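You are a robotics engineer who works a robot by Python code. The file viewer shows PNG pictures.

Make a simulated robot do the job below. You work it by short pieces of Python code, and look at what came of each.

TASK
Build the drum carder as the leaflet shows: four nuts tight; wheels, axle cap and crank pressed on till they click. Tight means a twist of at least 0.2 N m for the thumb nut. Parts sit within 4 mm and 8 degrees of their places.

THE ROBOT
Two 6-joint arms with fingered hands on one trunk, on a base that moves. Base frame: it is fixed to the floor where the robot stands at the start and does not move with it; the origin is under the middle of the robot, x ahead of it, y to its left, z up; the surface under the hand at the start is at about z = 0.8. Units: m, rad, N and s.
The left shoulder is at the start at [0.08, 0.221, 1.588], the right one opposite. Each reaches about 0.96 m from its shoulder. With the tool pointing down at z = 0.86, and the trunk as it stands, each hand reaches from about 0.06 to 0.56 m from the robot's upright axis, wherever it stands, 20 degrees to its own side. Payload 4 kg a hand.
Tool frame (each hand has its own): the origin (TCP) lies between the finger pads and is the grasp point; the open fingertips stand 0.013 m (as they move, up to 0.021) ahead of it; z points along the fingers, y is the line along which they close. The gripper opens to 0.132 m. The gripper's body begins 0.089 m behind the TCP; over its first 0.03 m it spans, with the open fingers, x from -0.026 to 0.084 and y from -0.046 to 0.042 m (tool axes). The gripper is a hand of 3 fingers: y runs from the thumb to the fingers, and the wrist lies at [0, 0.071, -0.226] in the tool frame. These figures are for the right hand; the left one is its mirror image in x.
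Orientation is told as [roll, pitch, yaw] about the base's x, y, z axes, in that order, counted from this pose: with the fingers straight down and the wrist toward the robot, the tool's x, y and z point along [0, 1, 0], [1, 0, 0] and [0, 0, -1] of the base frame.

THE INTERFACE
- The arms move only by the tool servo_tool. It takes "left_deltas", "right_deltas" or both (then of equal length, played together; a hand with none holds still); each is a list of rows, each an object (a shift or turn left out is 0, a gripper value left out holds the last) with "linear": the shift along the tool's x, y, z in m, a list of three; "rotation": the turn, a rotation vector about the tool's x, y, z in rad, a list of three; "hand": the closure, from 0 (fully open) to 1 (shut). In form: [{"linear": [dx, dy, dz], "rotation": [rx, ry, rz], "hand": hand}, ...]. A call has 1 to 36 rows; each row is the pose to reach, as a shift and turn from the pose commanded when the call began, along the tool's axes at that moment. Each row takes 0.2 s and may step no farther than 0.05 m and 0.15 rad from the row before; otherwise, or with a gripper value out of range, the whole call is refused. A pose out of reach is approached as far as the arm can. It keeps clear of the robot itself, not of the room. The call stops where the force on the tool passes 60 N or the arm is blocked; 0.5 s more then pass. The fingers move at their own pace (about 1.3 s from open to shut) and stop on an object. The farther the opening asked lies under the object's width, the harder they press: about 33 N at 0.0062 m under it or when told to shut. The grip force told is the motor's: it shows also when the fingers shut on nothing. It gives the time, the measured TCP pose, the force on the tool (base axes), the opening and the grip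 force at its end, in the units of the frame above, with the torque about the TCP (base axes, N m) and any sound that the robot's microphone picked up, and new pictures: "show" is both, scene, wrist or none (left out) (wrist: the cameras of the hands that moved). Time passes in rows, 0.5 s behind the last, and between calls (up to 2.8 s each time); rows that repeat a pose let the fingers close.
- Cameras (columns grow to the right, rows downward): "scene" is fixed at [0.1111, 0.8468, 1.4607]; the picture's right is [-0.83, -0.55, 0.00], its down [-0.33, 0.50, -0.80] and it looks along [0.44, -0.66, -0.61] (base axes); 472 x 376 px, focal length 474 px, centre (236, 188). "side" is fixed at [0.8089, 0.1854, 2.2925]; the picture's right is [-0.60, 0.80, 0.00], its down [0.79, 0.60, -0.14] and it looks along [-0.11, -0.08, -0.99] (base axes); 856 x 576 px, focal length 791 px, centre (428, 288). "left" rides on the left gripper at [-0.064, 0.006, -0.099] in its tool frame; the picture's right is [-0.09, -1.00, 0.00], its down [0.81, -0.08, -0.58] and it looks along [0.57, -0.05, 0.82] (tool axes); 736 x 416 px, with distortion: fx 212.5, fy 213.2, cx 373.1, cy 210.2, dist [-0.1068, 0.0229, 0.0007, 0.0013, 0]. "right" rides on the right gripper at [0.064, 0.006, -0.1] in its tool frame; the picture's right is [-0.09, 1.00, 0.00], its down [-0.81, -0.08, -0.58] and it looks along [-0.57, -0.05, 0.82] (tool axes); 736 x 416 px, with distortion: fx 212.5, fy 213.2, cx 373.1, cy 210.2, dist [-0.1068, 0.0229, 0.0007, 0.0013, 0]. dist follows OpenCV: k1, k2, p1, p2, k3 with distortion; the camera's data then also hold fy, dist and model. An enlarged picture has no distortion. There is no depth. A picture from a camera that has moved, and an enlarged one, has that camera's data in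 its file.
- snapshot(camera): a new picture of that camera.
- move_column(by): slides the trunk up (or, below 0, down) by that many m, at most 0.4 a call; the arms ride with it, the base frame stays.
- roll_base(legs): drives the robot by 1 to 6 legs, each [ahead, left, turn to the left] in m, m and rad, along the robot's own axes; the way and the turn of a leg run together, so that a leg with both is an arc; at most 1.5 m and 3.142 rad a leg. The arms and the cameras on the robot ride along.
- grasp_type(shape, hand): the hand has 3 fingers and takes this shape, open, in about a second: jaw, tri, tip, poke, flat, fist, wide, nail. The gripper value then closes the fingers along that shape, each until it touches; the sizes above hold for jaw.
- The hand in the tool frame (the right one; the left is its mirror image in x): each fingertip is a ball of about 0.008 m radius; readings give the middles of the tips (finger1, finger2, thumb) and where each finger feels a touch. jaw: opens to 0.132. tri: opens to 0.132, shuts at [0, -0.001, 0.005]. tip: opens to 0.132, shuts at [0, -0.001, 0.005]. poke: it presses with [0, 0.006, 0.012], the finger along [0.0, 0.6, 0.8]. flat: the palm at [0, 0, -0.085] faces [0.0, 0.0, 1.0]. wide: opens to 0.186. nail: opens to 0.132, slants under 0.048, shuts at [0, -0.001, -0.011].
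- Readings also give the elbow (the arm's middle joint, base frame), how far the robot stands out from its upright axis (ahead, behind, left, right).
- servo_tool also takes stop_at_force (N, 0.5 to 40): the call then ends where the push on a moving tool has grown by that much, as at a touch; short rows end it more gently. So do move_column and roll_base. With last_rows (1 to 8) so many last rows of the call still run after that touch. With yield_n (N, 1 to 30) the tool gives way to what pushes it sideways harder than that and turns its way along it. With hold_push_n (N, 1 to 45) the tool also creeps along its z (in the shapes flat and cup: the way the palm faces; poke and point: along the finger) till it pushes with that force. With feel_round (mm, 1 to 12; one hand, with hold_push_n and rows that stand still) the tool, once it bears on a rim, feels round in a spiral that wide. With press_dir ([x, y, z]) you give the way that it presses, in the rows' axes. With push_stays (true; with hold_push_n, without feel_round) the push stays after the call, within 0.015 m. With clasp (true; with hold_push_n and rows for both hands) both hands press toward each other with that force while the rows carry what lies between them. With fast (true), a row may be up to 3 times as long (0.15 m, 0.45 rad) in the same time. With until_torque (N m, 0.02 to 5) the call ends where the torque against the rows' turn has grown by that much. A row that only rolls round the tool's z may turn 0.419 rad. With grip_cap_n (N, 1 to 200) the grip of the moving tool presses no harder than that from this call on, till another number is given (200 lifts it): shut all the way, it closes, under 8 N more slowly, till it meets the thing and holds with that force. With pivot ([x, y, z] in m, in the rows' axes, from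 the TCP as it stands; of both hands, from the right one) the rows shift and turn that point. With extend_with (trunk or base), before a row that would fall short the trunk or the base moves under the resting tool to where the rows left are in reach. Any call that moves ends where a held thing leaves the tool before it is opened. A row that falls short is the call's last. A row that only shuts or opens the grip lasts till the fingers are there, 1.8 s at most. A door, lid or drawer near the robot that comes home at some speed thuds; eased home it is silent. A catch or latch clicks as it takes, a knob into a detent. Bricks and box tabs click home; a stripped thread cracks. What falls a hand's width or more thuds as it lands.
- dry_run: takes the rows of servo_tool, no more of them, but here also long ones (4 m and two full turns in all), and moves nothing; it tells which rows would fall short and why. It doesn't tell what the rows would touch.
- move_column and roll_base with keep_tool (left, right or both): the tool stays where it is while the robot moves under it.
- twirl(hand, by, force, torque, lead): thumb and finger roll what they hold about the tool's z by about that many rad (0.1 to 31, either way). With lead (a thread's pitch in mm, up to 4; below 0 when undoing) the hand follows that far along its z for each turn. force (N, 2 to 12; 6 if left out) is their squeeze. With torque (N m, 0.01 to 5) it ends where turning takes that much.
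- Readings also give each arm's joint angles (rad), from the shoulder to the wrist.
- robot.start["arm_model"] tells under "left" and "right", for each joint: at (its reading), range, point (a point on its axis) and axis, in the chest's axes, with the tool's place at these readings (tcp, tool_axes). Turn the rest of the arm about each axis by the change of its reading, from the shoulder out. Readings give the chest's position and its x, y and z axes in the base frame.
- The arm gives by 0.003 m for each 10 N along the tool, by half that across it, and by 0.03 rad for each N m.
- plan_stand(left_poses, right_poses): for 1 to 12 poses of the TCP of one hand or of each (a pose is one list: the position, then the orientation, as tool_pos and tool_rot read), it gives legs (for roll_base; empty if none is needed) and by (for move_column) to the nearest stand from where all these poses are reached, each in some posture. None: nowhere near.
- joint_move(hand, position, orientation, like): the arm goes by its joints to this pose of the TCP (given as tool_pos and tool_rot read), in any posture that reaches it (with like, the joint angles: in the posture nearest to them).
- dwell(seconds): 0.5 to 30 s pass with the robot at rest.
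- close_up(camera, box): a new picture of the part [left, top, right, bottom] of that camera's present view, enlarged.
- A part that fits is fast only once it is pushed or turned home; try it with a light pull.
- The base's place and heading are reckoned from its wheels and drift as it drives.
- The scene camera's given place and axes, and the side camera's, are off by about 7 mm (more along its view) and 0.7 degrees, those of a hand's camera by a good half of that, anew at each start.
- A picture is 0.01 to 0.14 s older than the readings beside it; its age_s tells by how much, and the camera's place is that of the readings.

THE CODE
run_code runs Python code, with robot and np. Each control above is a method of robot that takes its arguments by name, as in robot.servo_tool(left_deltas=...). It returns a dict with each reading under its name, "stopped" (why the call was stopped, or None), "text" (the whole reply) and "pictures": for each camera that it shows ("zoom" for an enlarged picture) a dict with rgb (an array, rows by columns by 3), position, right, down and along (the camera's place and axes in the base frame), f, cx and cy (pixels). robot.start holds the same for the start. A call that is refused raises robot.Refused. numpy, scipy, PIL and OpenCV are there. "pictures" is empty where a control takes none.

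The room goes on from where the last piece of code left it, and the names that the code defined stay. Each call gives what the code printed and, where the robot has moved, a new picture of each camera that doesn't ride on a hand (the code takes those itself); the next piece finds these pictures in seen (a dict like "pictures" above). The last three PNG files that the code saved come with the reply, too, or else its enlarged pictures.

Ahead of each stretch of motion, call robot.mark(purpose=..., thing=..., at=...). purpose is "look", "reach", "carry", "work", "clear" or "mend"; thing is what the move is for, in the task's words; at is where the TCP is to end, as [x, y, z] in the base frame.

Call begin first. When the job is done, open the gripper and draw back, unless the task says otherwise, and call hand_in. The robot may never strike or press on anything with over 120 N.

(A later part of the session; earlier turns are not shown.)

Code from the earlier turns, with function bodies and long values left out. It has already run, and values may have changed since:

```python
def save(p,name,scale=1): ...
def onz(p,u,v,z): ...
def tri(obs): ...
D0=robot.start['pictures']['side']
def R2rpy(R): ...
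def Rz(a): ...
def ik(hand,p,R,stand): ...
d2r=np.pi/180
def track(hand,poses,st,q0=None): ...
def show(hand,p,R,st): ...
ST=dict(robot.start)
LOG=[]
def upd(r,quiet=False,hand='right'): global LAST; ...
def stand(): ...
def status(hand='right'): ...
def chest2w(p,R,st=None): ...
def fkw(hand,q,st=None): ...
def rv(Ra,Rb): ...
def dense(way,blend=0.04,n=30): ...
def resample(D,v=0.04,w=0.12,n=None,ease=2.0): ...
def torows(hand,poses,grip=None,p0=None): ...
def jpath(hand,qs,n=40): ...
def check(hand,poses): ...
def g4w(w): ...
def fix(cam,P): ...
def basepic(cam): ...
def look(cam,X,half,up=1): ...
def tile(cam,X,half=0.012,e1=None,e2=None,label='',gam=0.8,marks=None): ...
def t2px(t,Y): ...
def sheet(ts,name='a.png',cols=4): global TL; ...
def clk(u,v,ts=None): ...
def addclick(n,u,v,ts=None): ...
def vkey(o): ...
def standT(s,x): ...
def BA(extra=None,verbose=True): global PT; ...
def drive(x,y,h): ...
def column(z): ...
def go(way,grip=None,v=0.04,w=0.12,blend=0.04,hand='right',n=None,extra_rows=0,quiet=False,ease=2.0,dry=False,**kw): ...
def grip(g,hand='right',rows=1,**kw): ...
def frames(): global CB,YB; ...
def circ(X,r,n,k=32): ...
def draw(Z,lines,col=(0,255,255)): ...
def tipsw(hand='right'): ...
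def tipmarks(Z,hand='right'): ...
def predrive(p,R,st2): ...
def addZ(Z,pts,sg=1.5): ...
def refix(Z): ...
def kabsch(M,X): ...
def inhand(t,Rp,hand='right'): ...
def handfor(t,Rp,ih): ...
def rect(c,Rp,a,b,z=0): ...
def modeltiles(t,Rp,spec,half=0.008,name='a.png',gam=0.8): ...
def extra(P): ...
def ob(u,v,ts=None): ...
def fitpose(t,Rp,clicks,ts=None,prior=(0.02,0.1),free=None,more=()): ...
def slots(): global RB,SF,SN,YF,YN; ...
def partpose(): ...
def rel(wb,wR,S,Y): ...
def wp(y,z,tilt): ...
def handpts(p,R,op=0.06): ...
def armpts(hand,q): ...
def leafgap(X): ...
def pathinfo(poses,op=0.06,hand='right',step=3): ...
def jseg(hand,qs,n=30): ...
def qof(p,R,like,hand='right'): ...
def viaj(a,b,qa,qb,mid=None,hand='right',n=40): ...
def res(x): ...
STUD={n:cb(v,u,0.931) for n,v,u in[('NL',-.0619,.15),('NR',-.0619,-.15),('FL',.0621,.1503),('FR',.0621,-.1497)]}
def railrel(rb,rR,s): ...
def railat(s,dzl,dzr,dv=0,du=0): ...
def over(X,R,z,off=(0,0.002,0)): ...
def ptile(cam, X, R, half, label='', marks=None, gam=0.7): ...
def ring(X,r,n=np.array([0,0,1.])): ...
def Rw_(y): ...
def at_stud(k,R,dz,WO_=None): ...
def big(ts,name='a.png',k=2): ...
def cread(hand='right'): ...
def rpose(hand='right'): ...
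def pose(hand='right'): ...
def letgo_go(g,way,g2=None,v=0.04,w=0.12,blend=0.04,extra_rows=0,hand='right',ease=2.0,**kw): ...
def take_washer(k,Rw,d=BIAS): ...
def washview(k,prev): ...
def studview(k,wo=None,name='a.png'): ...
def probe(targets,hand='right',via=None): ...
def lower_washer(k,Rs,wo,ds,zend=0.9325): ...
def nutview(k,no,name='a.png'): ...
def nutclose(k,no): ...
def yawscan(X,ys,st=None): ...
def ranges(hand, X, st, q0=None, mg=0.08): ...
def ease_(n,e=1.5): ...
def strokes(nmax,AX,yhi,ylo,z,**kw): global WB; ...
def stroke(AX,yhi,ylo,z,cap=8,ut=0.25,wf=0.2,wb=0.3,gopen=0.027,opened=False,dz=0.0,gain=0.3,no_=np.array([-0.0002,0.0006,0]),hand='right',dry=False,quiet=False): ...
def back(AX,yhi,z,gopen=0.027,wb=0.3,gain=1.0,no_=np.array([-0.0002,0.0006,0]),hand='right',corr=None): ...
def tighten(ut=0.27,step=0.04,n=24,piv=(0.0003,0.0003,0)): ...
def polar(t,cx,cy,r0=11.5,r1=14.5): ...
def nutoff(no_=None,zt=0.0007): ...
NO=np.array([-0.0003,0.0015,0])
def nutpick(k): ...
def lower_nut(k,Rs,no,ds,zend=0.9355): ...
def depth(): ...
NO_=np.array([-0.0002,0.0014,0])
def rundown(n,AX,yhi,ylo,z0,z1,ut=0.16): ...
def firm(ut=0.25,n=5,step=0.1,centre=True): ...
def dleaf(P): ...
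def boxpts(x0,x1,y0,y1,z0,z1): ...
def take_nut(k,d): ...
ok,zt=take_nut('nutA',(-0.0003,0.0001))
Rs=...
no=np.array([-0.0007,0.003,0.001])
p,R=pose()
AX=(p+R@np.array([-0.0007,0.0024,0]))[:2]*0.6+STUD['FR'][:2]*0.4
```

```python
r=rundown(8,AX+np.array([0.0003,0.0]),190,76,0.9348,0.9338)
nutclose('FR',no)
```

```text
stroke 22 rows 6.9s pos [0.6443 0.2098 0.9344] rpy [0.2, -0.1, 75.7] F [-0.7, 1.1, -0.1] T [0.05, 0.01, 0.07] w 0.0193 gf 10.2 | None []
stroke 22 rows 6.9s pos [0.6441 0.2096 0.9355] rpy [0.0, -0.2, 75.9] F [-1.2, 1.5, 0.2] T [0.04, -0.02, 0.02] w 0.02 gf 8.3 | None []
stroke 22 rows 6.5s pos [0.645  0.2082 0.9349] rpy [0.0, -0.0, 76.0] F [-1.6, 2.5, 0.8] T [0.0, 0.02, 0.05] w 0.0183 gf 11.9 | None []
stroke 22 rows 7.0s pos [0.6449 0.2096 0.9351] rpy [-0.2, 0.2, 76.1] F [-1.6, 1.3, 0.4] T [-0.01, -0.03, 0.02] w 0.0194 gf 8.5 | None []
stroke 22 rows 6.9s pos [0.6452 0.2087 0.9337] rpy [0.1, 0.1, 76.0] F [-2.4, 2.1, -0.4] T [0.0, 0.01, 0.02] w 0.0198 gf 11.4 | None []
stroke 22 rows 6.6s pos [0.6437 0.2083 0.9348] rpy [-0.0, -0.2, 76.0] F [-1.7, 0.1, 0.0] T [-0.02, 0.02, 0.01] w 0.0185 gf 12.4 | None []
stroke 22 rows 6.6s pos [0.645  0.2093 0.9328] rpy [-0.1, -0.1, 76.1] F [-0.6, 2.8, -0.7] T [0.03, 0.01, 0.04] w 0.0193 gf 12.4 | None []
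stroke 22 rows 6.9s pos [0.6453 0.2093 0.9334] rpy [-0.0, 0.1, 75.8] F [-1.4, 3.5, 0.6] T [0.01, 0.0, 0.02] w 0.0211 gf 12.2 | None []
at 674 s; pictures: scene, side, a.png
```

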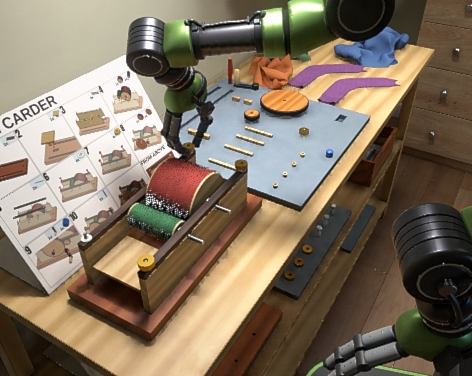

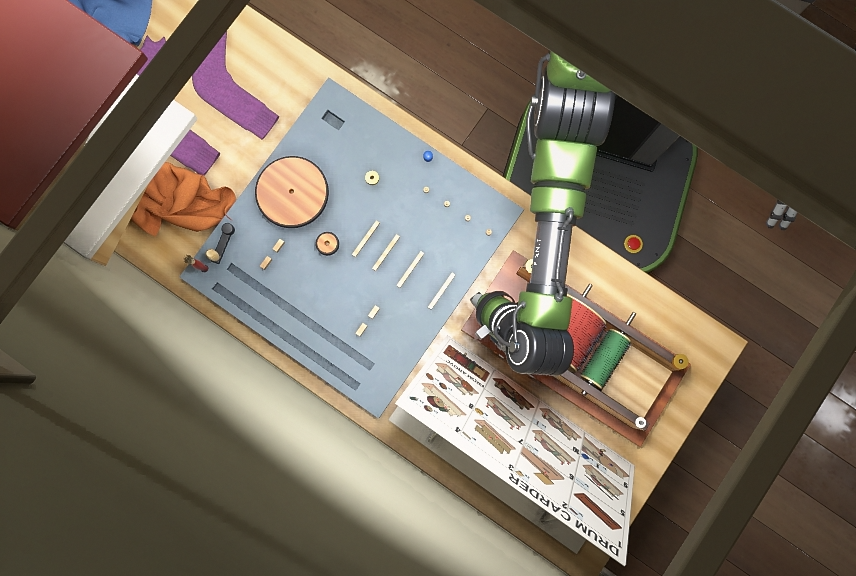

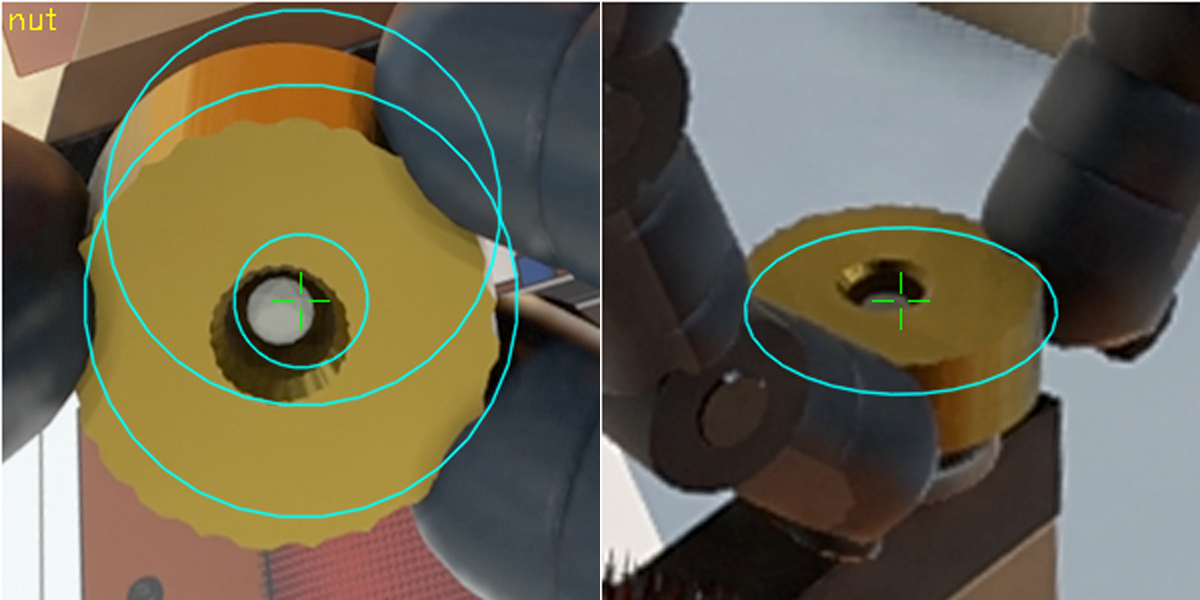

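```python
AX2=AX+np.array([-0.0003,0.0005])
r=rundown(1,AX2,190,76,0.9336,0.9336,ut=0.12)
if not r['stopped'] and ST['right_torque'][2]<0.09:
    r=stroke(AX2,190,76,0.9334,dz=0.0002,ut=0.1,no_=NO_,gain=0.35,cap=22,gc=g4w(0.0145),wf=0.15)
nutclose('FR',no)
```

```text
stroke 22 rows 6.7s pos [0.6438 0.2079 0.9336] rpy [0.2, 0.3, 76.2] F [-1.1, 1.3, 0.4] T [0.04, 0.02, 0.05] w 0.0189 gf 8.9 | None []
stroke 26 rows 6.7s pos [0.6456 0.2088 0.9332] rpy [-0.1, -0.2, 121.7] F [-1.0, -0.4, 0.4] T [0.02, 0.05, 0.04] w 0.0202 gf 22.2 | stopped in row 21 (right hand): the torque grew by the amount asked; the commanded pose is now the measured one []
at 688 s; pictures: scene, side, a.png
```

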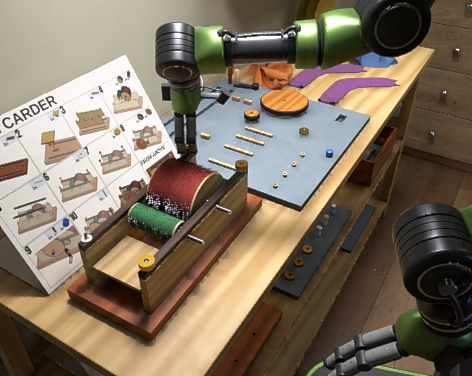

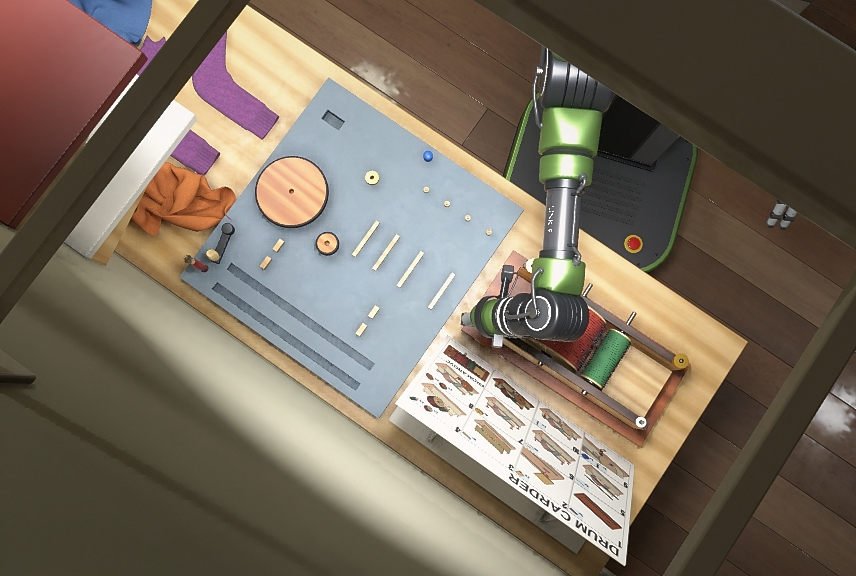

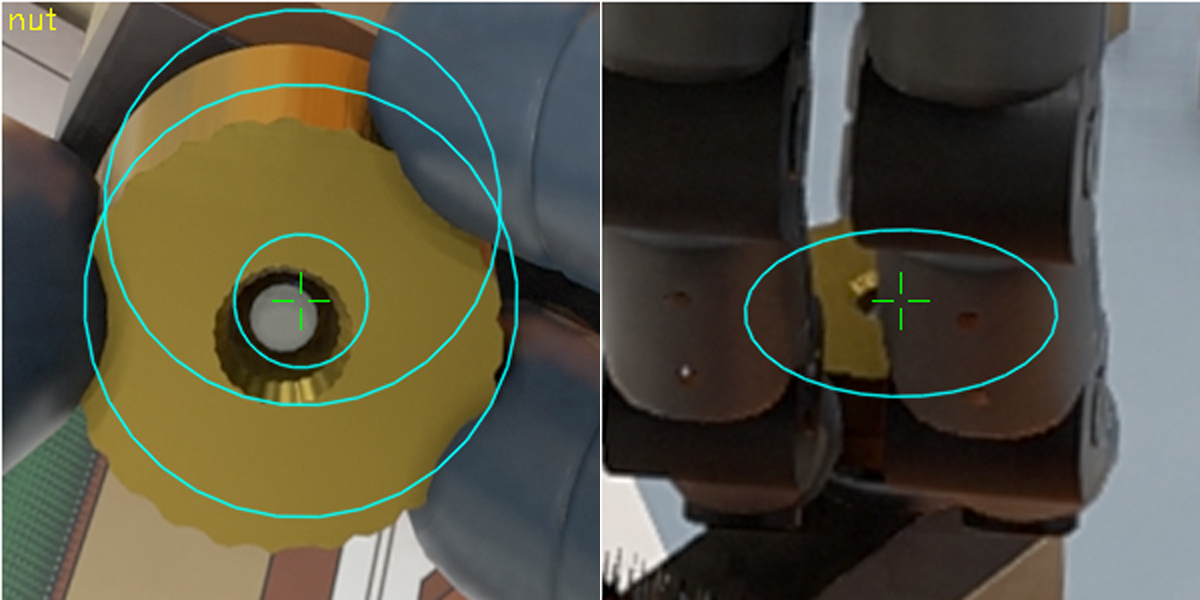

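```python
def firm(ut=0.27,n=7,step=0.11,dx=0.0005):
    p,R=pose(); o,t=nutoff(); zt=p[2]-0.9313
    d=[float(o[0]+(0.0022-zt)*0.62+0.0002-dx),float(o[1]-0.0018),float(zt-0.0018)]
    print('shift',np.round(d,4))
    if np.linalg.norm(d)>0.006: raise RuntimeError('far')
    rows=[{'linear':d,'hand':g4w(0.03)}]*2+[{'linear':d,'hand':g4w(0.013)}]*2
    upd(robot.servo_tool(right_deltas=rows,grip_cap_n=200))
    p,R=pose(); X=p+R@no; tB=ptile('right',X,R,0.018,'shut')
    r=upd(robot.servo_tool(right_deltas=[{'rotation':[0,0,step*(i+1)]} for i in range(n)],pivot=[0,0.002,0],until_torque=ut)); print(ST['right_fingertips'])
    p,R=pose(); X=p+R@no; tC=ptile('right',X,R,0.018,'turned'); big([tB,tC]); return r
no=np.array([0,0.002,0.0])
back(AX2,191,0.9332,gopen=0.033,wb=0.25,no_=NO_,gain=0.5)
r=firm()
```

```text
t 690.6 stopped None | pos [0.6478 0.209  0.9335] rpy [-2.000e-02  2.500e-01 -1.686e+02] F [-0.2, 0.1, 0.4] T [0.02, -0.01, 0.02] w 0.0324 gf 0.0 q [-0.099, 0.026, 0.0, 1.515, -0.215, -0.864, -2.803]
   > right joints allow a turn about the tool's z of: [2.269, 0.0]
shift [-0.0019  0.0002  0.0004]
t 693.2 stopped None | pos [0.6458 0.2109 0.9311] rpy [-1.0000e-02  3.0000e-02 -1.6887e+02] F [1.6, 0.4, -1.3] T [-0.02, 0.02, -0.01] w 0.0202 gf 22.8 q [-0.106, 0.024, 0.0, 1.513, -0.223, -0.867, -2.789]
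   > right_touch: [[0.0093, 0.0131, 0.0048], [-0.0079, 0.0124, 0.0041], [-0.0004, -0.0097, 0.0028]]
   > right joints allow a turn about the tool's z of: [2.269, 0.0]
t 696.0 stopped stopped in row 7 (right hand): the torque grew by the amount asked; the commanded pose is now the measured one | pos [0.6449 0.2095 0.9323] rpy [1.0000e-01 6.0000e-02 1.5668e+02] F [1.2, -2.0, -0.7] T [-0.01, 0.04, 0.14] w 0.0195 gf 32.9 q [-0.188, 0.091, 0.0, 1.438, -0.613, -1.154, -2.042]
   > right_touch: [[0.0084, 0.012, 0.0044], [-0.0075, 0.013, 0.0053], [0.0005, -0.0108, 0.0033]]
   > right joints allow a turn about the tool's z of: [1.745, -0.698]
   > stopped in row 7 (right hand): the torque grew by the amount asked; the commanded pose is now the measured one
[[0.0123, 0.016, 0.0043], [-0.011, 0.0162, 0.0047], [0.0008, -0.0154, 0.0035]]
at 696 s; pictures: scene, side, a.png
```

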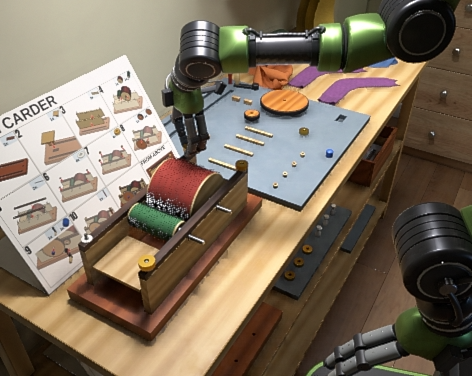

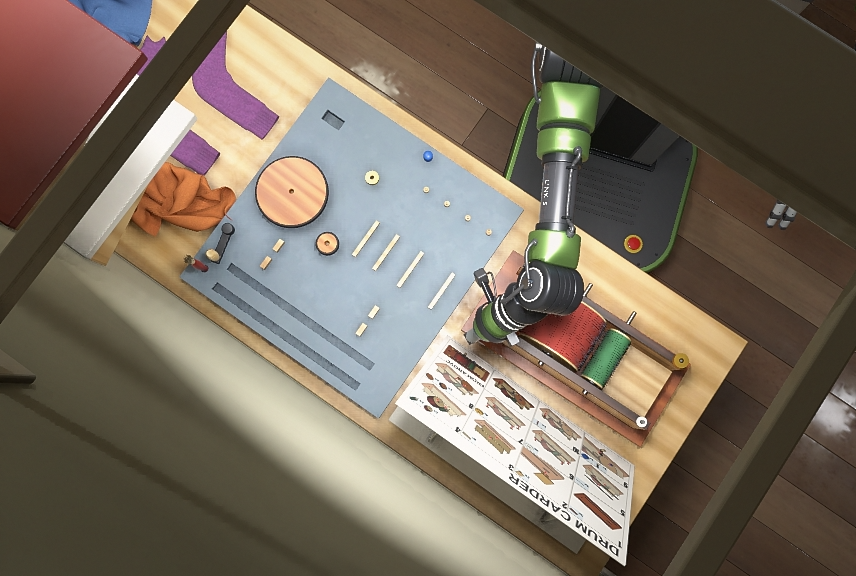

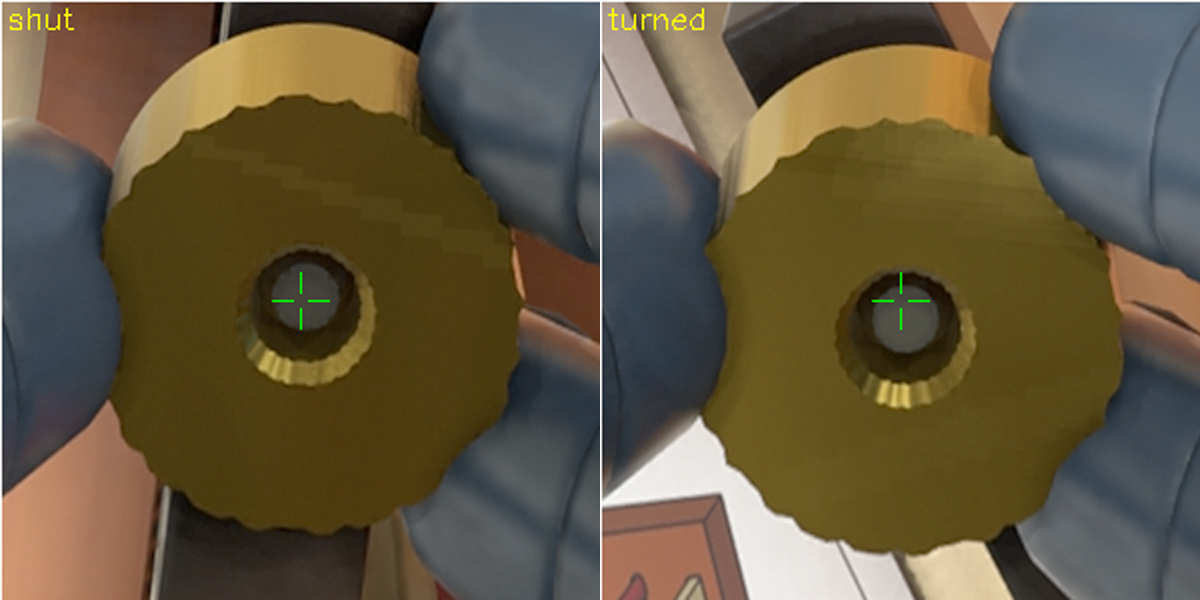

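```python
def nudge(a=0.14):
    p,R=pose(); X=p+R@no; tB=ptile('right',X,R,0.018,'before')
    r=upd(robot.servo_tool(right_deltas=[{'rotation':[0,0,a/2]},{'rotation':[0,0,a]}],pivot=[0,0.002,0])); print(ST['right_fingertips'])
    p,R=pose(); X=p+R@no; tD=ptile('right',X,R,0.018,'after'); big([tB,tD])
nudge()
```

```text
t 697.1 stopped None | pos [0.6455 0.2076 0.9319] rpy [  0.42   0.16 149.06] F [0.5, -2.8, -0.3] T [0.05, 0.02, 0.27] w 0.0196 gf 32.8 q [-0.202, 0.112, 0.0, 1.408, -0.658, -1.236, -1.915]
   > right_touch: [[0.0074, 0.0109, 0.0041], [-0.0088, 0.0126, 0.0056], [-0.0007, -0.0113, 0.0028]]
   > right joints allow a turn about the tool's z of: [1.571, -0.873]
[[0.0116, 0.014, 0.0032], [-0.0119, 0.0169, 0.0045], [0.0008, -0.0154, 0.0035]]
at 697 s; pictures: scene, side, a.png
```

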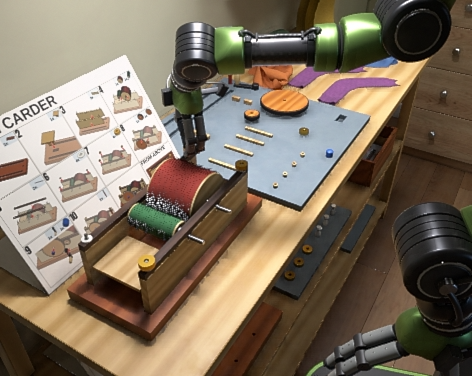

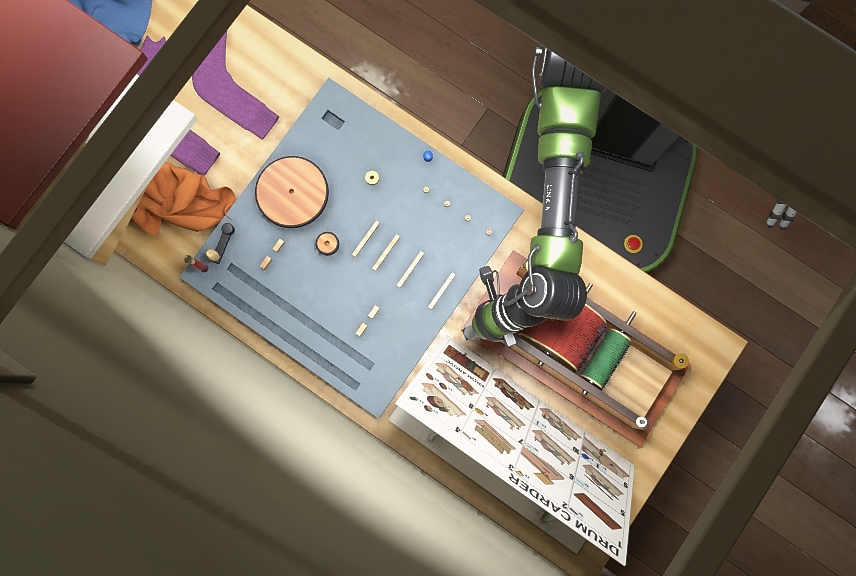

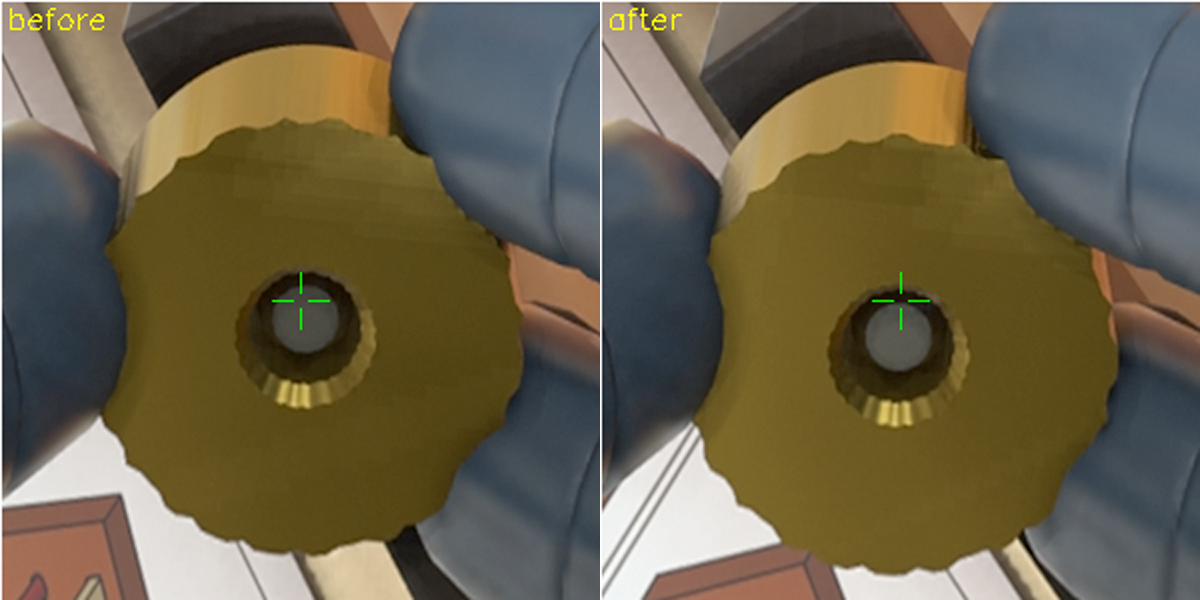

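```python
p,R=pose()
for cz in(1.46,1.44,1.42):
    dz=np.array([0,0,ST['chest position'][2]-cz]); s0=stand()
    print('FL %.3f'%cz,ranges('right',STUD['FL']+[0,0,0.002],(s0[0],s0[1],s0[2],cz)))
    print('NL %.3f'%cz,ranges('right',STUD['NL']+[0,0,0.002],(s0[0],s0[1],s0[2],cz)))
    for y in(110,120,130):
        Rn=Rw_(y); X=PT['nutB'].copy(); X[2]=0.832
        way=[(p+[0,0,0.05],R),(X+dz+[0,0,0.03],Rn),(X+dz,Rn),(X+dz+[0,0,0.05],Rn),(np.array([0.59,0.1,1.0])+dz,Rw_(150)),(np.array([0.615,0.4,1.005])+dz,Rw_(190)),(STUD['FL']+[0,0,0.04]+dz,Rw_(208))]
        print(cz,y,probe(way)[:150])
```

```text
FL 1.460 #########...+#####################..........................############
NL 1.460 ##########+...+###################++..........................+#########
1.46 110 every row is in reach
1.46 120 every row is in reach
1.46 130 every row is in reach
FL 1.440 #########...+######################.......................##############
NL 1.440 ##########+...+##################+.............................+########
1.44 110 every row is in reach
1.44 120 every row is in reach
1.44 130 every row is in reach
FL 1.420 #########...+########################...................################
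NL 1.420 ##########+...+#################++..............................+#######
1.42 110 every row is in reach
1.42 120 every row is in reach
1.42 130 every row is in reach
at 697 s; pictures: scene, side
```

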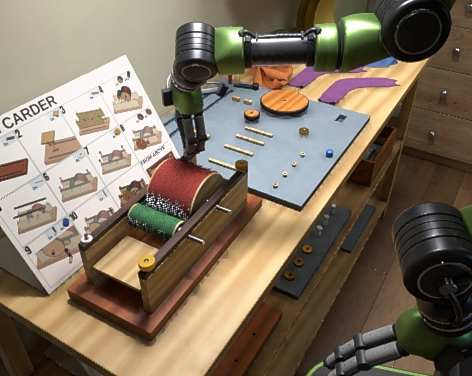

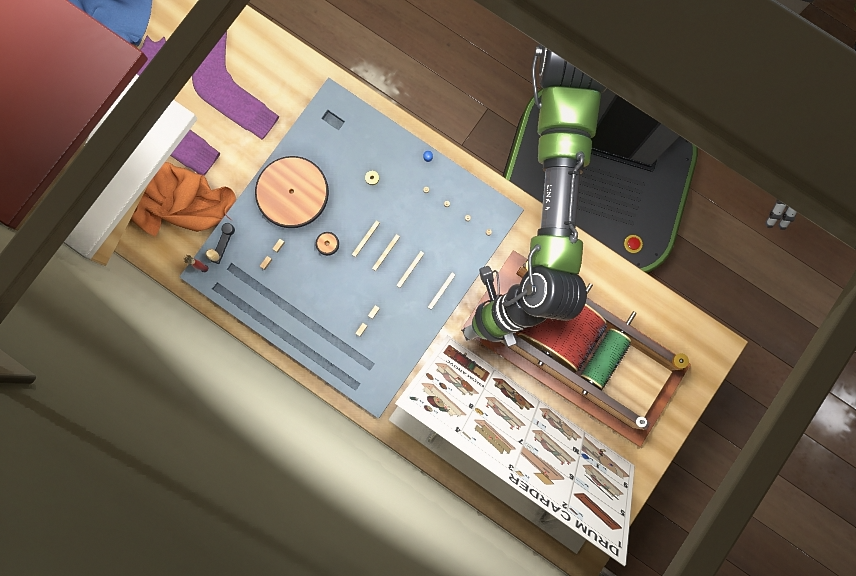

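```python
p,R=pose()
robot.mark(purpose='clear',thing='thumb nut',at=[float(p[0]),float(p[1]),0.97])
grip(g4w(0.037))
p,R=pose()
Rn=Rw_(125); pg=PT['nutB']-Rn@NO; pg[2]=0.832
robot.mark(purpose='reach',thing='thumb nut',at=[float(x) for x in pg])
dzc=ST['chest position'][2]-1.432
way=[(p+[0,0,0.055],R),(pg+[0,0,0.018+dzc],Rn)]
go(way,v=0.045,blend=[0.03],ease=2.0)
column(1.432)
t1=nutpick('nutB'); t2=tile('scene',STUD['FR']-[0,0,0.005],0.025,e1='v',marks=[ring(STUD['FR']+[0,0,0.0017],0.013)]); big([t1,t2])
p,R=pose(); print(R.T@(PT['nutB']-p))
```

```text
t 699.2 stopped None | pos [0.6452 0.2092 0.9313] rpy [  0.39   0.22 148.65] F [-0.2, -0.1, -0.5] T [0.01, -0.01, 0.02] w 0.0372 gf 0.0 q [-0.204, 0.115, 0.0, 1.405, -0.661, -1.241, -1.904]
   > right joints allow a turn about the tool's z of: [1.571, -0.873]
   tips [[0.0128, 0.0268, 0.005], [-0.0121, 0.026, 0.0049], [0.0, -0.0281, 0.0032]]
  IK: lim margin 0.49, maxstep 0.13, end q [ 0.74 -0.22  0.    1.95 -0.39 -1.15 -2.51] min|q6| 1.15
t 702.4 stopped None | pos [ 0.5498 -0.1422  0.9973] rpy [-5.200e-01  6.000e-02  1.252e+02] F [0.2, -0.7, -0.3] T [-0.01, -0.04, -0.03] w 0.0372 gf 0.1 q [0.733, -0.218, 0.0, 1.946, -0.393, -1.143, -2.501]
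   > right joints allow a turn about the tool's z of: [1.396, -0.349]
t 704.7 stopped None | pos [ 0.55   -0.1424  0.8479] rpy [-4.5000e-01  3.0000e-02  1.2518e+02] F [0.7, -0.2, 0.4] T [0.02, 0.01, 0.01] w 0.0372 gf 0.1 q [0.73, -0.216, 0.0, 1.948, -0.394, -1.145, -2.499]
chest [0.079, 0.1999, 1.4322]
[0.00080269 0.00160835 0.01705601]
at 705 s; pictures: scene, side, a.png
```

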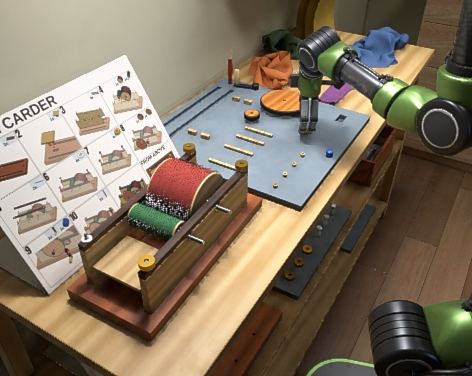

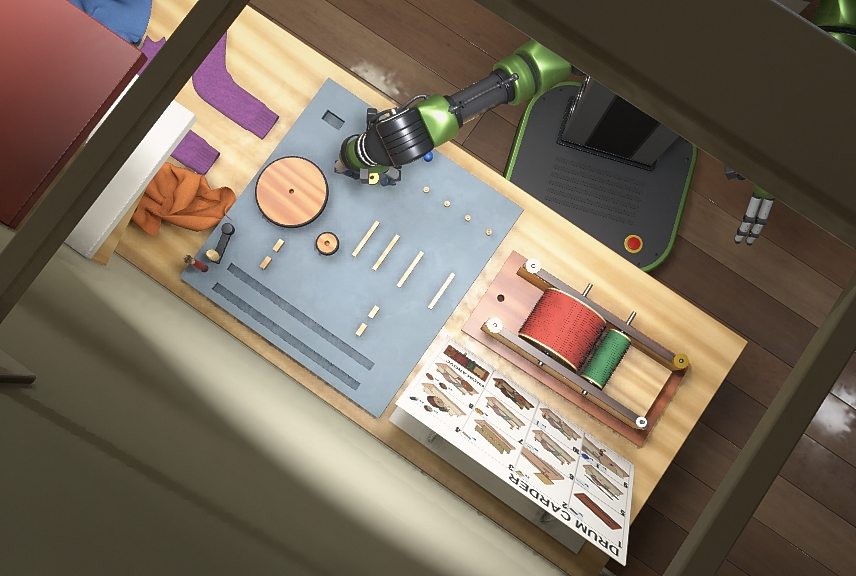

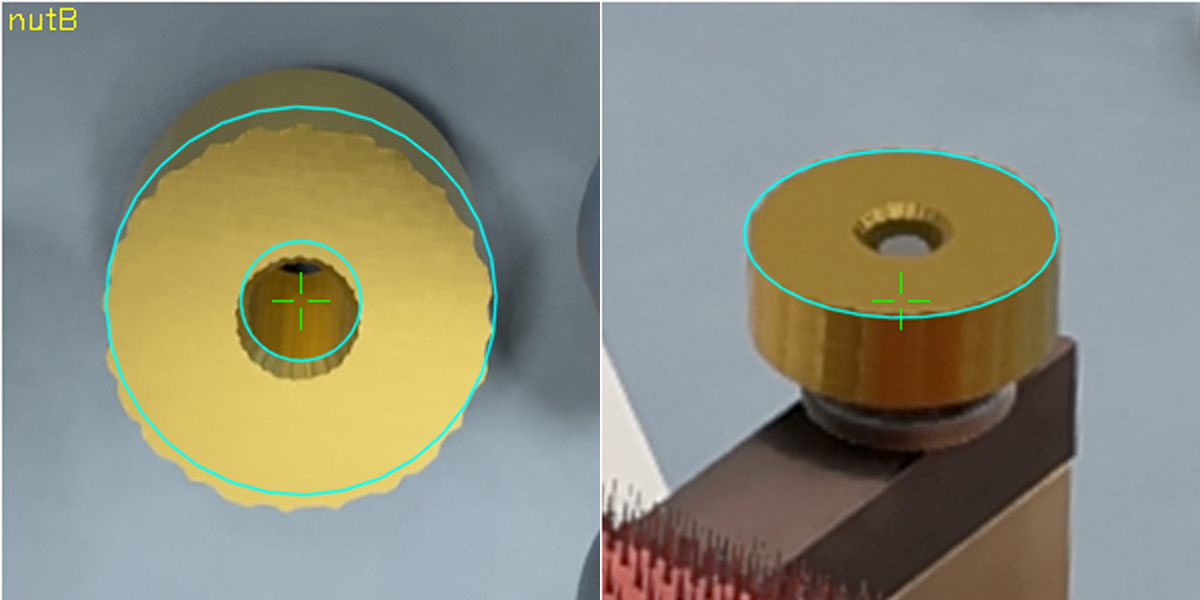

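```python
ok,zt=take_nut('nutB',(-0.0011,-0.0001))
no=np.array([-0.0003,0.0018,zt])
if ok:
    Rs=Rw_(208)
    robot.mark(purpose='carry',thing='thumb nut',at=[float(STUD['FL'][0]),float(STUD['FL'][1]),0.938])
    p,R=pose(); ph=at_stud('FL',Rs,0.042,no)
    go([(p+[0,0,0.05],R),(np.array([0.585,0.08,1.0]),Rw_(148)),(np.array([0.612,0.40,1.005]),Rw_(195)),(ph+[0,0,0.02],Rs),(ph,Rs)],v=0.038,blend=[0.04,0.08,0.05,0.018],ease=3,extra_rows=1)
    nutview('FL',no)
```

```text
t 706.5 stopped stopped in row 5 (right hand): the force on the tool changed by as much as was asked; the commanded pose now lies on the row's line, as far along as the tool got | pos [ 0.549  -0.1418  0.8309] rpy [2.0000e-01 5.0000e-02 1.2516e+02] F [-0.9, 0.2, 2.2] T [-0.04, -0.04, 0.01] w 0.0374 gf 0.0 q [0.724, -0.215, 0.0, 1.899, -0.412, -1.108, -2.478]
   > right_touch: [-, -, [-0.0001, -0.0299, 0.0147]]
   > right joints allow a turn about the tool's z of: [1.396, -0.349]
   > stopped in row 5 (right hand): the force on the tool changed by as much as was asked; the commanded pose now lies on the row's line, as far along as the tool got
t 707.9 stopped None | pos [ 0.549  -0.1418  0.8306] rpy [ 2.0000e-01 -4.0000e-02  1.2518e+02] F [0.5, -0.3, 0.5] T [0.02, 0.03, -0.03] w 0.0201 gf 10.3 q [0.726, -0.213, 0.0, 1.897, -0.41, -1.11, -2.478]
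   > right_touch: [[0.0086, 0.0136, 0.0053], [-0.0082, 0.013, 0.0055], [0.0004, -0.01, 0.0044]]
   > right joints allow a turn about the tool's z of: [1.396, -0.349]
   tips [[0.0123, 0.0179, 0.0052], [-0.0118, 0.0179, 0.0052], [-0.0002, -0.016, 0.0038]]
nut in tool [ 0.0001669   0.00056475 -0.00026767]
  IK: lim margin 0.30, maxstep 0.12, end q [-0.57  0.53  0.    1.35 -0.29 -1.25 -2.7 ] min|q6| 1.12
t 710.2 stopped stopped in row 10 (right hand): the held thing left the tool; the commanded pose is now the measured one | pos [0.5759 0.0084 0.9647] rpy [9.0000e-02 1.0000e-01 1.4072e+02] F [-0.7, 0.0, -0.7] T [0.03, 0.01, -0.02] w 0.0025 gf 0.1 q [0.255, -0.162, 0.0, 2.246, -0.473, -1.55, -2.48]
   > right joints allow a turn about the tool's z of: [0.698, -0.524]
   > heard: thud
   > stopped in row 10 (right hand): the held thing left the tool; the commanded pose is now the measured one
nut-stud in tool axes [ 418.  -279.   -32.4]
at 710 s; pictures: scene, side, a.png, b.png
```

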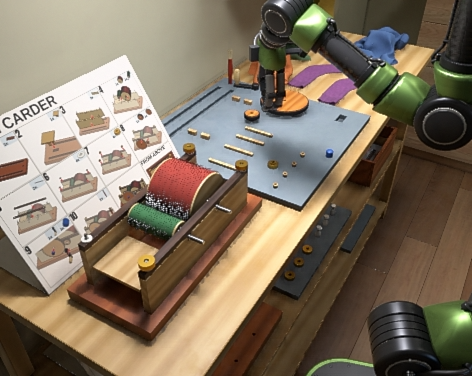

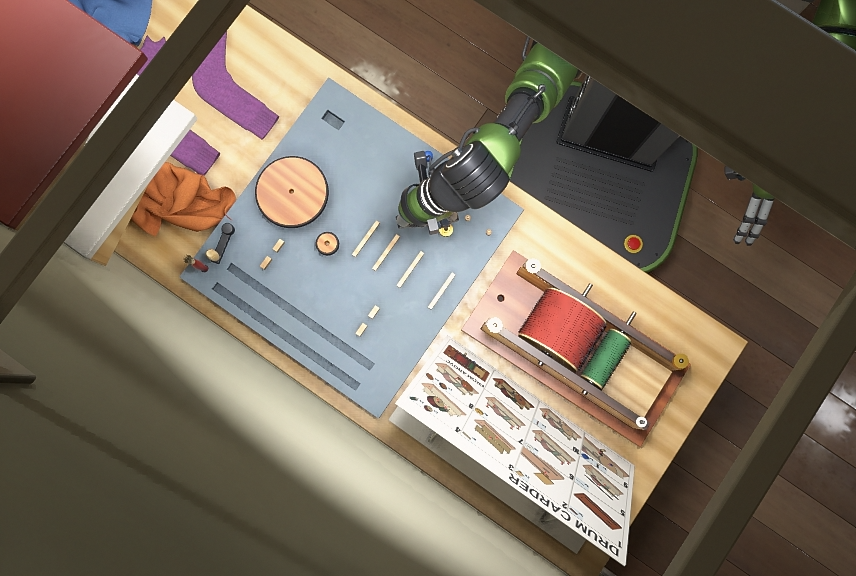

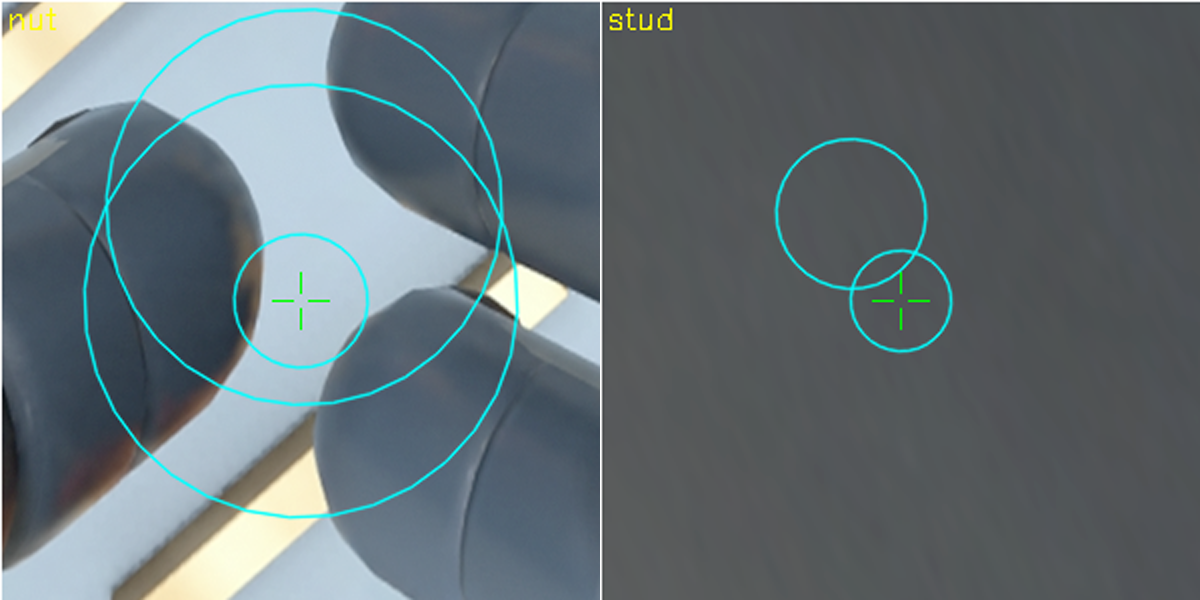

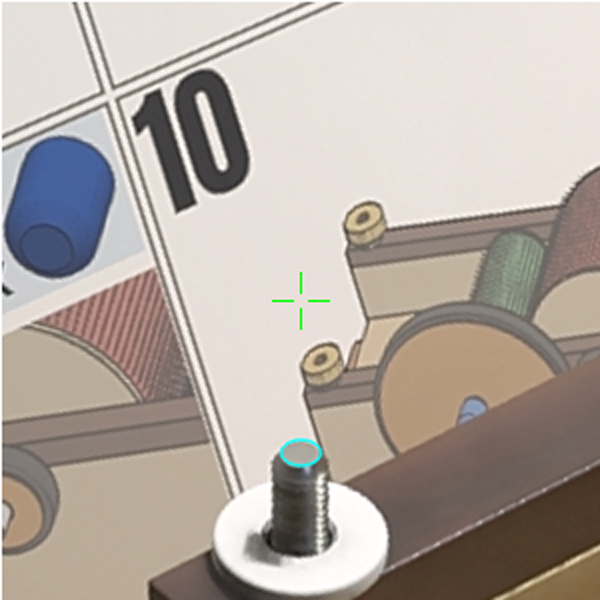

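```python
Zs=fix('side',seen['side']); X=onz(Zs,446,230,0.83); print(X)
t1=tile('side',X,0.03,label='side'); t2=tile('scene',X,0.03,label='scene'); t3=tile('right',X,0.03,label='right'); t4=tile('scene',X,0.03,e1='v')
sheet([t1,t2,t3,t4])
save(basepic('right')['rgb'],'b.png')
print(LOG[-2]); print(LOG[-1])
```

```text
[0.54391582 0.03163685 0.83      ]
time_s: 707.9
left_tool_pos: [0.1338, 0.4628, 0.745]
left_tool_rot: [-0.004, -0.304, 0.49]
left_force: [0.3, 0.6, -0.4]
left_mean force: [0.1, -0.27, -0.01]
left_torque: [-0.02, 0.0, 0.0]
left_grip_width: 0.132
left_gripper_force: 0.0
left_shape: jaw
left_fingertips: [[-0.0119, 0.0741, 0.0054], [0.0122, 0.0745, 0.0059], [0.0, -0.0749, 0.0045]]
left_joint angles: [0.133, -0.801, 0.0, 1.993, 0.009, -1.585, 0.014]
left_elbow: [-0.1405, 0.3228, 1.143]
right_tool_pos: [0.5472, -0.1513, 0.8325]
right_tool_rot: [0.0, -0.001, 2.171]
right_force: [0.5, -0.3, 0.5]
right_mean force: [0.06, -0.36, 1.73]
right_torque: [0.02, 0.03, -0.03]
right_grip_width: 0.0201
right_gripper_force: 10.3
right_shape: tip
right_fingertips: [[0.0123, 0.0179, 0.0052], [-0.0118, 0.0179, 0.0052], [-0.0002, -0.016, 0.0038]]
right_touch: [[0.0086, 0.0136, 0.0053], [-0.0082, 0.013, 0.0055], [0.0004, -0.01, 0.0044]]
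right_joint angles: [0.726, -0.213, 0.0, 1.897, -0.41, -1.11, -2.478]
right_elbow: [0.1857, 0.0368, 1.056]
right joints allow a turn about the tool's z of: [1.396, -0.349]
trunk travel left (down, up): [-0.684, 0.156]
robot x, y, heading: [0.0783, 0.2025, 0.346]
stands out: [0.374, 0.29, 0.301, 0.552]
chest position: [0.0789, 0.1999, 1.4322]
chest axes: [[0.9421, 0.3353, -0.0002], [-0.3353, 0.9421, 0.0004], [0.0003, -0.0003, 1.0]]
time_s: 710.2
left_tool_pos: [0.1338, 0.4627, 0.745]
left_tool_rot: [-0.004, -0.304, 0.49]
left_force: [0.3, 0.9, 0.4]
left_torque: [0.01, 0.0, -0.03]
left_grip_width: 0.132
left_gripper_force: 0.0
left_shape: jaw
left_fingertips: [[-0.0119, 0.0741, 0.0054], [0.0122, 0.0745, 0.0059], [0.0, -0.0749, 0.0045]]
left_joint angles: [0.133, -0.801, 0.0, 1.993, 0.009, -1.585, 0.014]
left_elbow: [-0.1405, 0.3228, 1.143]
right_tool_pos: [0.5746, -0.0014, 0.9648]
right_tool_rot: [-0.001, 0.001, 2.443]
right_force: [-0.7, 0.0, -0.7]
right_torque: [0.03, 0.01, -0.02]
right_grip_width: 0.0025
right_gripper_force: 0.1
right_shape: tip
right_fingertips: [[0.0119, 0.0106, 0.0043], [-0.0123, 0.0097, 0.0061], [0.0002, -0.0086, 0.0038]]
right_joint angles: [0.255, -0.162, 0.0, 2.246, -0.473, -1.55, -2.48]
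right_elbow: [0.2032, 0.0202, 1.0559]
right joints allow a turn about the tool's z of: [0.698, -0.524]
trunk travel left (down, up): [-0.684, 0.156]
robot x, y, heading: [0.0783, 0.2025, 0.346]
stands out: [0.441, 0.29, 0.301, 0.41]
chest position: [0.0788, 0.1996, 1.4323]
chest axes: [[0.9421, 0.3353, 0.0], [-0.3353, 0.9421, 0.0006], [0.0002, -0.0005, 1.0]]
heard: thud
stopped in row 10 (right hand): the held thing left the tool; the commanded pose is now the measured one
at 710 s; pictures: a.png, b.png
```

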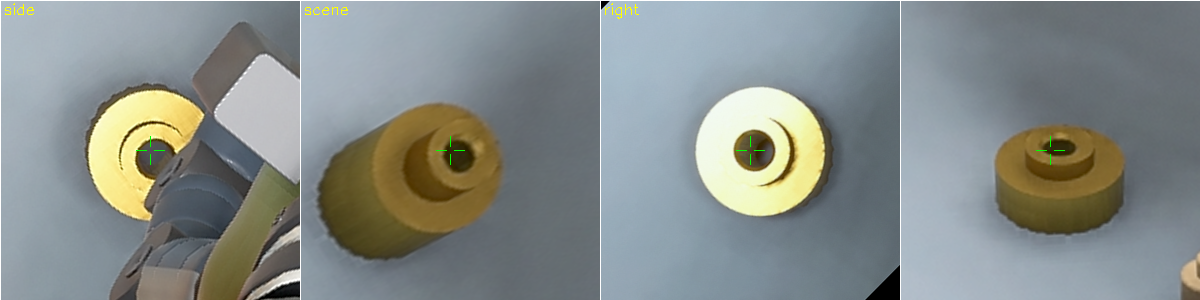

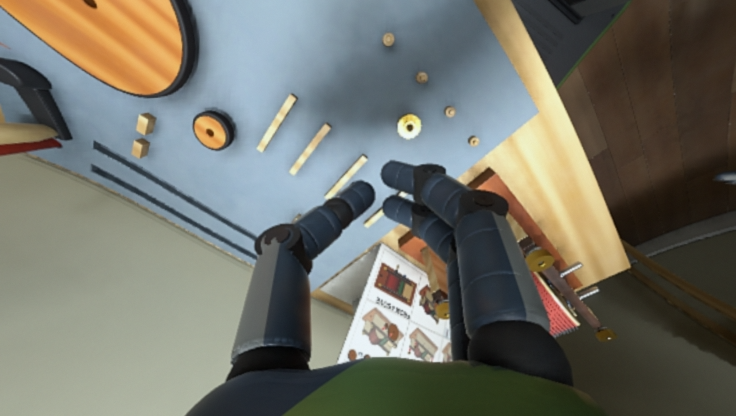

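```python
XN,e=tri([ob(155,156),ob(458,156),ob(753,150),ob(1058,148)]); print(XN,e)
def Rside(psi,pitch,roll=12):
    z=np.array([np.cos(psi*d2r)*np.cos(pitch*d2r),np.sin(psi*d2r)*np.cos(pitch*d2r),-np.sin(pitch*d2r)])
    up=np.array([0,0,1.]); x=up-z*(up@z); x/=np.linalg.norm(x); y=np.cross(z,x)
    return np.stack([x,y,z],1)@Rz(-roll*d2r)
Rt=Rside(-90,18); print('up in tool',Rt.T@[0,0,1])
st=stand()
for X in([0.56,-0.14],[0.55,-0.09],[0.545,0.03],[0.54,-0.2],[0.75,0.07]):
    out=[]
    for psi in range(-150,61,15):
        Rr=Rside(psi,17); q=np.array([*X,0.834])
        way=[(np.array([0.5,0.05,0.87]),Rw_(145)),(q+[0,0,0.04],Rr),(q,Rr)]
        q0=[a for a in ik('right',way[0][0],way[0][1],st) if a[0] is not None and a[0][5]<0 and abs(a[0][4])<1.5][0][0]
        m,Q=track('right',resample(dense(way),0.03,0.1),st,q0)
        out.append('%d:%.2f'%(psi,m))
    print(X,' '.join(out))
```

```text
[0.5429626  0.03064699 0.83035075] [0.0001822981142806387, 0.0005065189068062408, 0.0009707955502784324, 0.00032070903712807787]
up in tool [ 0.93027365  0.19773577 -0.30901699]
[0.56, -0.14] -150:0.14 -135:0.18 -120:0.09 -105:0.02 -90:-0.05 -75:-0.13 -60:-0.29 -45:-3.46 -30:-3.48 -15:-3.56 0:-3.64 15:-3.75 30:-3.91 45:-0.29 60:-0.33
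[0.55, -0.09] -150:0.19 -135:0.23 -120:0.14 -105:0.07 -90:0.01 -75:-0.03 -60:-0.08 -45:-0.93 -30:-3.51 -15:-3.57 0:-3.64 15:-3.74 30:-3.86 45:-0.29 60:-0.35
[0.545, 0.03] -150:0.02 -135:0.12 -120:0.23 -105:0.19 -90:0.12 -75:0.06 -60:0.03 -45:0.02 -30:0.06 -15:-1.82 0:-0.45 15:-0.52 30:-0.60 45:-0.19 60:-0.28
[0.54, -0.2] -150:0.20 -135:0.11 -120:0.02 -105:-0.05 -90:-0.13 -75:-0.27 -60:-3.48 -45:-3.44 -30:-3.51 -15:-3.59 0:-3.70 15:-3.84 30:-4.03 45:-0.30 60:-1.01
[0.75, 0.07] -150:-1.15 -135:-1.12 -120:-1.09 -105:-1.05 -90:-1.01 -75:0.05 -60:-0.10 -45:-0.30 -30:-1.10 -15:-3.18 0:-3.33 15:-3.44 30:-3.57 45:-0.04 60:-1.00
at 710 s; pictures: none, as the robot has not moved
```

```python
Zs=fix('side',D0) if False else fix('side',seen['side'])
Zt=look('side',np.array([0.58,-0.1,0.82]),0.2); 
STR=[(onz(Zs,*a,0.826),onz(Zs,*b,0.826)) for a,b in(((377,222),(354,255)),((398,236),(375,269)),((421,253),(399,286)),((453,274),(431,308)))]
for a,b in STR: print(np.round(a,3),np.round(b,3))
print('pocket',onz(Zs,333,120,0.817))
for cz in(1.432,1.50,1.58):
    st=(*stand()[:3],cz)
    for X in([0.50,-0.2],[0.52,-0.17],[0.48,-0.16],[0.545,-0.19]):
        out=[]
        for psi in range(-150,-74,15):
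            Rr=Rside(psi,17); q=np.array([*X,0.834])
            s=[a for a in ik('right',q,Rr,st) if a[0] is not None and a[0][5]<0]
            s=max(s,key=lambda a:a[1]) if s else None
            out.append('%d:%s'%(psi,'-' if s is None else '%.2f'%s[1]+str(np.round(s[0][[0,4,5,6]],1).tolist())))
        print(cz,X,' '.join(out))
```

```text
[ 0.61  -0.082  0.826] [ 0.686 -0.077  0.826]
[ 0.607 -0.034  0.826] [ 0.683 -0.029  0.826]
[0.607 0.021 0.826] [0.682 0.026 0.826]
[0.602 0.092 0.826] [0.678 0.099 0.826]
pocket [ 0.50187564 -0.27468735  0.817     ]
1.432 [0.5, -0.2] -150:0.31[0.5, -1.2, -1.6, -2.7] -135:0.20[0.4, -1.2, -1.4, -2.8] -120:0.12[0.4, -1.3, -1.2, -2.9] -105:0.07[0.4, -1.3, -1.0, -2.9] -90:0.04[0.4, -1.4, -0.7, -3.0] -75:0.12[0.6, -1.7, -0.3, -2.9]
1.432 [0.52, -0.17] -150:0.36[0.4, -1.1, -1.6, -2.6] -135:0.24[0.4, -1.2, -1.5, -2.8] -120:0.15[0.3, -1.3, -1.3, -2.9] -105:0.09[0.3, -1.3, -1.1, -2.9] -90:0.05[0.3, -1.4, -0.8, -3.0] -75:0.06[0.4, -1.5, -0.5, -2.9]
1.432 [0.48, -0.16] -150:0.32[0.4, -1.1, -1.7, -2.7] -135:0.23[0.3, -1.2, -1.5, -2.8] -120:0.16[0.3, -1.3, -1.4, -2.8] -105:0.12[0.2, -1.3, -1.2, -2.9] -90:0.10[0.2, -1.4, -0.9, -2.9] -75:0.15[0.4, -1.6, -0.5, -2.8]
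1.432 [0.545, -0.19] -150:0.40[0.5, -1.2, -1.6, -2.6] -135:0.25[0.4, -1.2, -1.4, -2.8] -120:0.14[0.4, -1.3, -1.3, -2.9] -105:0.06[0.3, -1.3, -1.0, -2.9] -90:0.01[0.4, -1.4, -0.8, -3.0] -75:-0.01[0.5, -1.5, -0.4, -3.0]
1.5 [0.5, -0.2] -150:- -135:0.47[0.4, -1.3, -1.3, -2.5] -120:0.37[0.4, -1.4, -1.2, -2.6] -105:0.33[0.4, -1.5, -1.0, -2.7] -90:0.36[0.4, -1.7, -0.7, -2.6] -75:0.64[0.6, -2.2, -0.4, -2.3]
1.5 [0.52, -0.17] -150:- -135:0.53[0.4, -1.3, -1.4, -2.5] -120:0.40[0.3, -1.3, -1.3, -2.6] -105:0.34[0.3, -1.4, -1.1, -2.7] -90:0.33[0.3, -1.6, -0.8, -2.7] -75:0.48[0.4, -1.9, -0.5, -2.5]
1.5 [0.48, -0.16] -150:0.47[0.4, -1.1, -1.5, -2.4] -135:0.47[0.3, -1.2, -1.4, -2.5] -120:0.39[0.3, -1.3, -1.3, -2.6] -105:0.35[0.2, -1.4, -1.1, -2.7] -90:0.36[0.2, -1.6, -0.9, -2.6] -75:0.52[0.4, -1.9, -0.6, -2.5]
1.5 [0.545, -0.19] -150:- -135:0.29[0.4, -1.3, -1.3, -2.4] -120:0.42[0.4, -1.4, -1.2, -2.6] -105:0.33[0.3, -1.5, -1.0, -2.7] -90:0.32[0.4, -1.6, -0.7, -2.7] -75:0.50[0.5, -2.0, -0.4, -2.5]
1.58 [0.5, -0.2] -150:- -135:- -120:- -105:0.43[0.4, -1.8, -1.0, -2.2] -90:0.70[0.4, -2.0, -0.8, -2.2] -75:0.25[0.6, -2.6, -0.6, -1.9]
1.58 [0.52, -0.17] -150:- -135:- -120:- -105:- -90:0.63[0.3, -1.9, -0.9, -2.2] -75:0.55[0.4, -2.3, -0.7, -2.1]
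1.58 [0.48, -0.16] -150:- -135:- -120:- -105:0.54[0.2, -1.6, -1.1, -2.2] -90:0.75[0.2, -1.8, -0.9, -2.2] -75:0.61[0.4, -2.3, -0.7, -2.1]
1.58 [0.545, -0.19] -150:- -135:- -120:- -105:- -90:0.51[0.4, -2.0, -0.8, -2.2] -75:0.42[0.5, -2.4, -0.6, -2.0]
at 710 s; pictures: 1308_zoom.png
```

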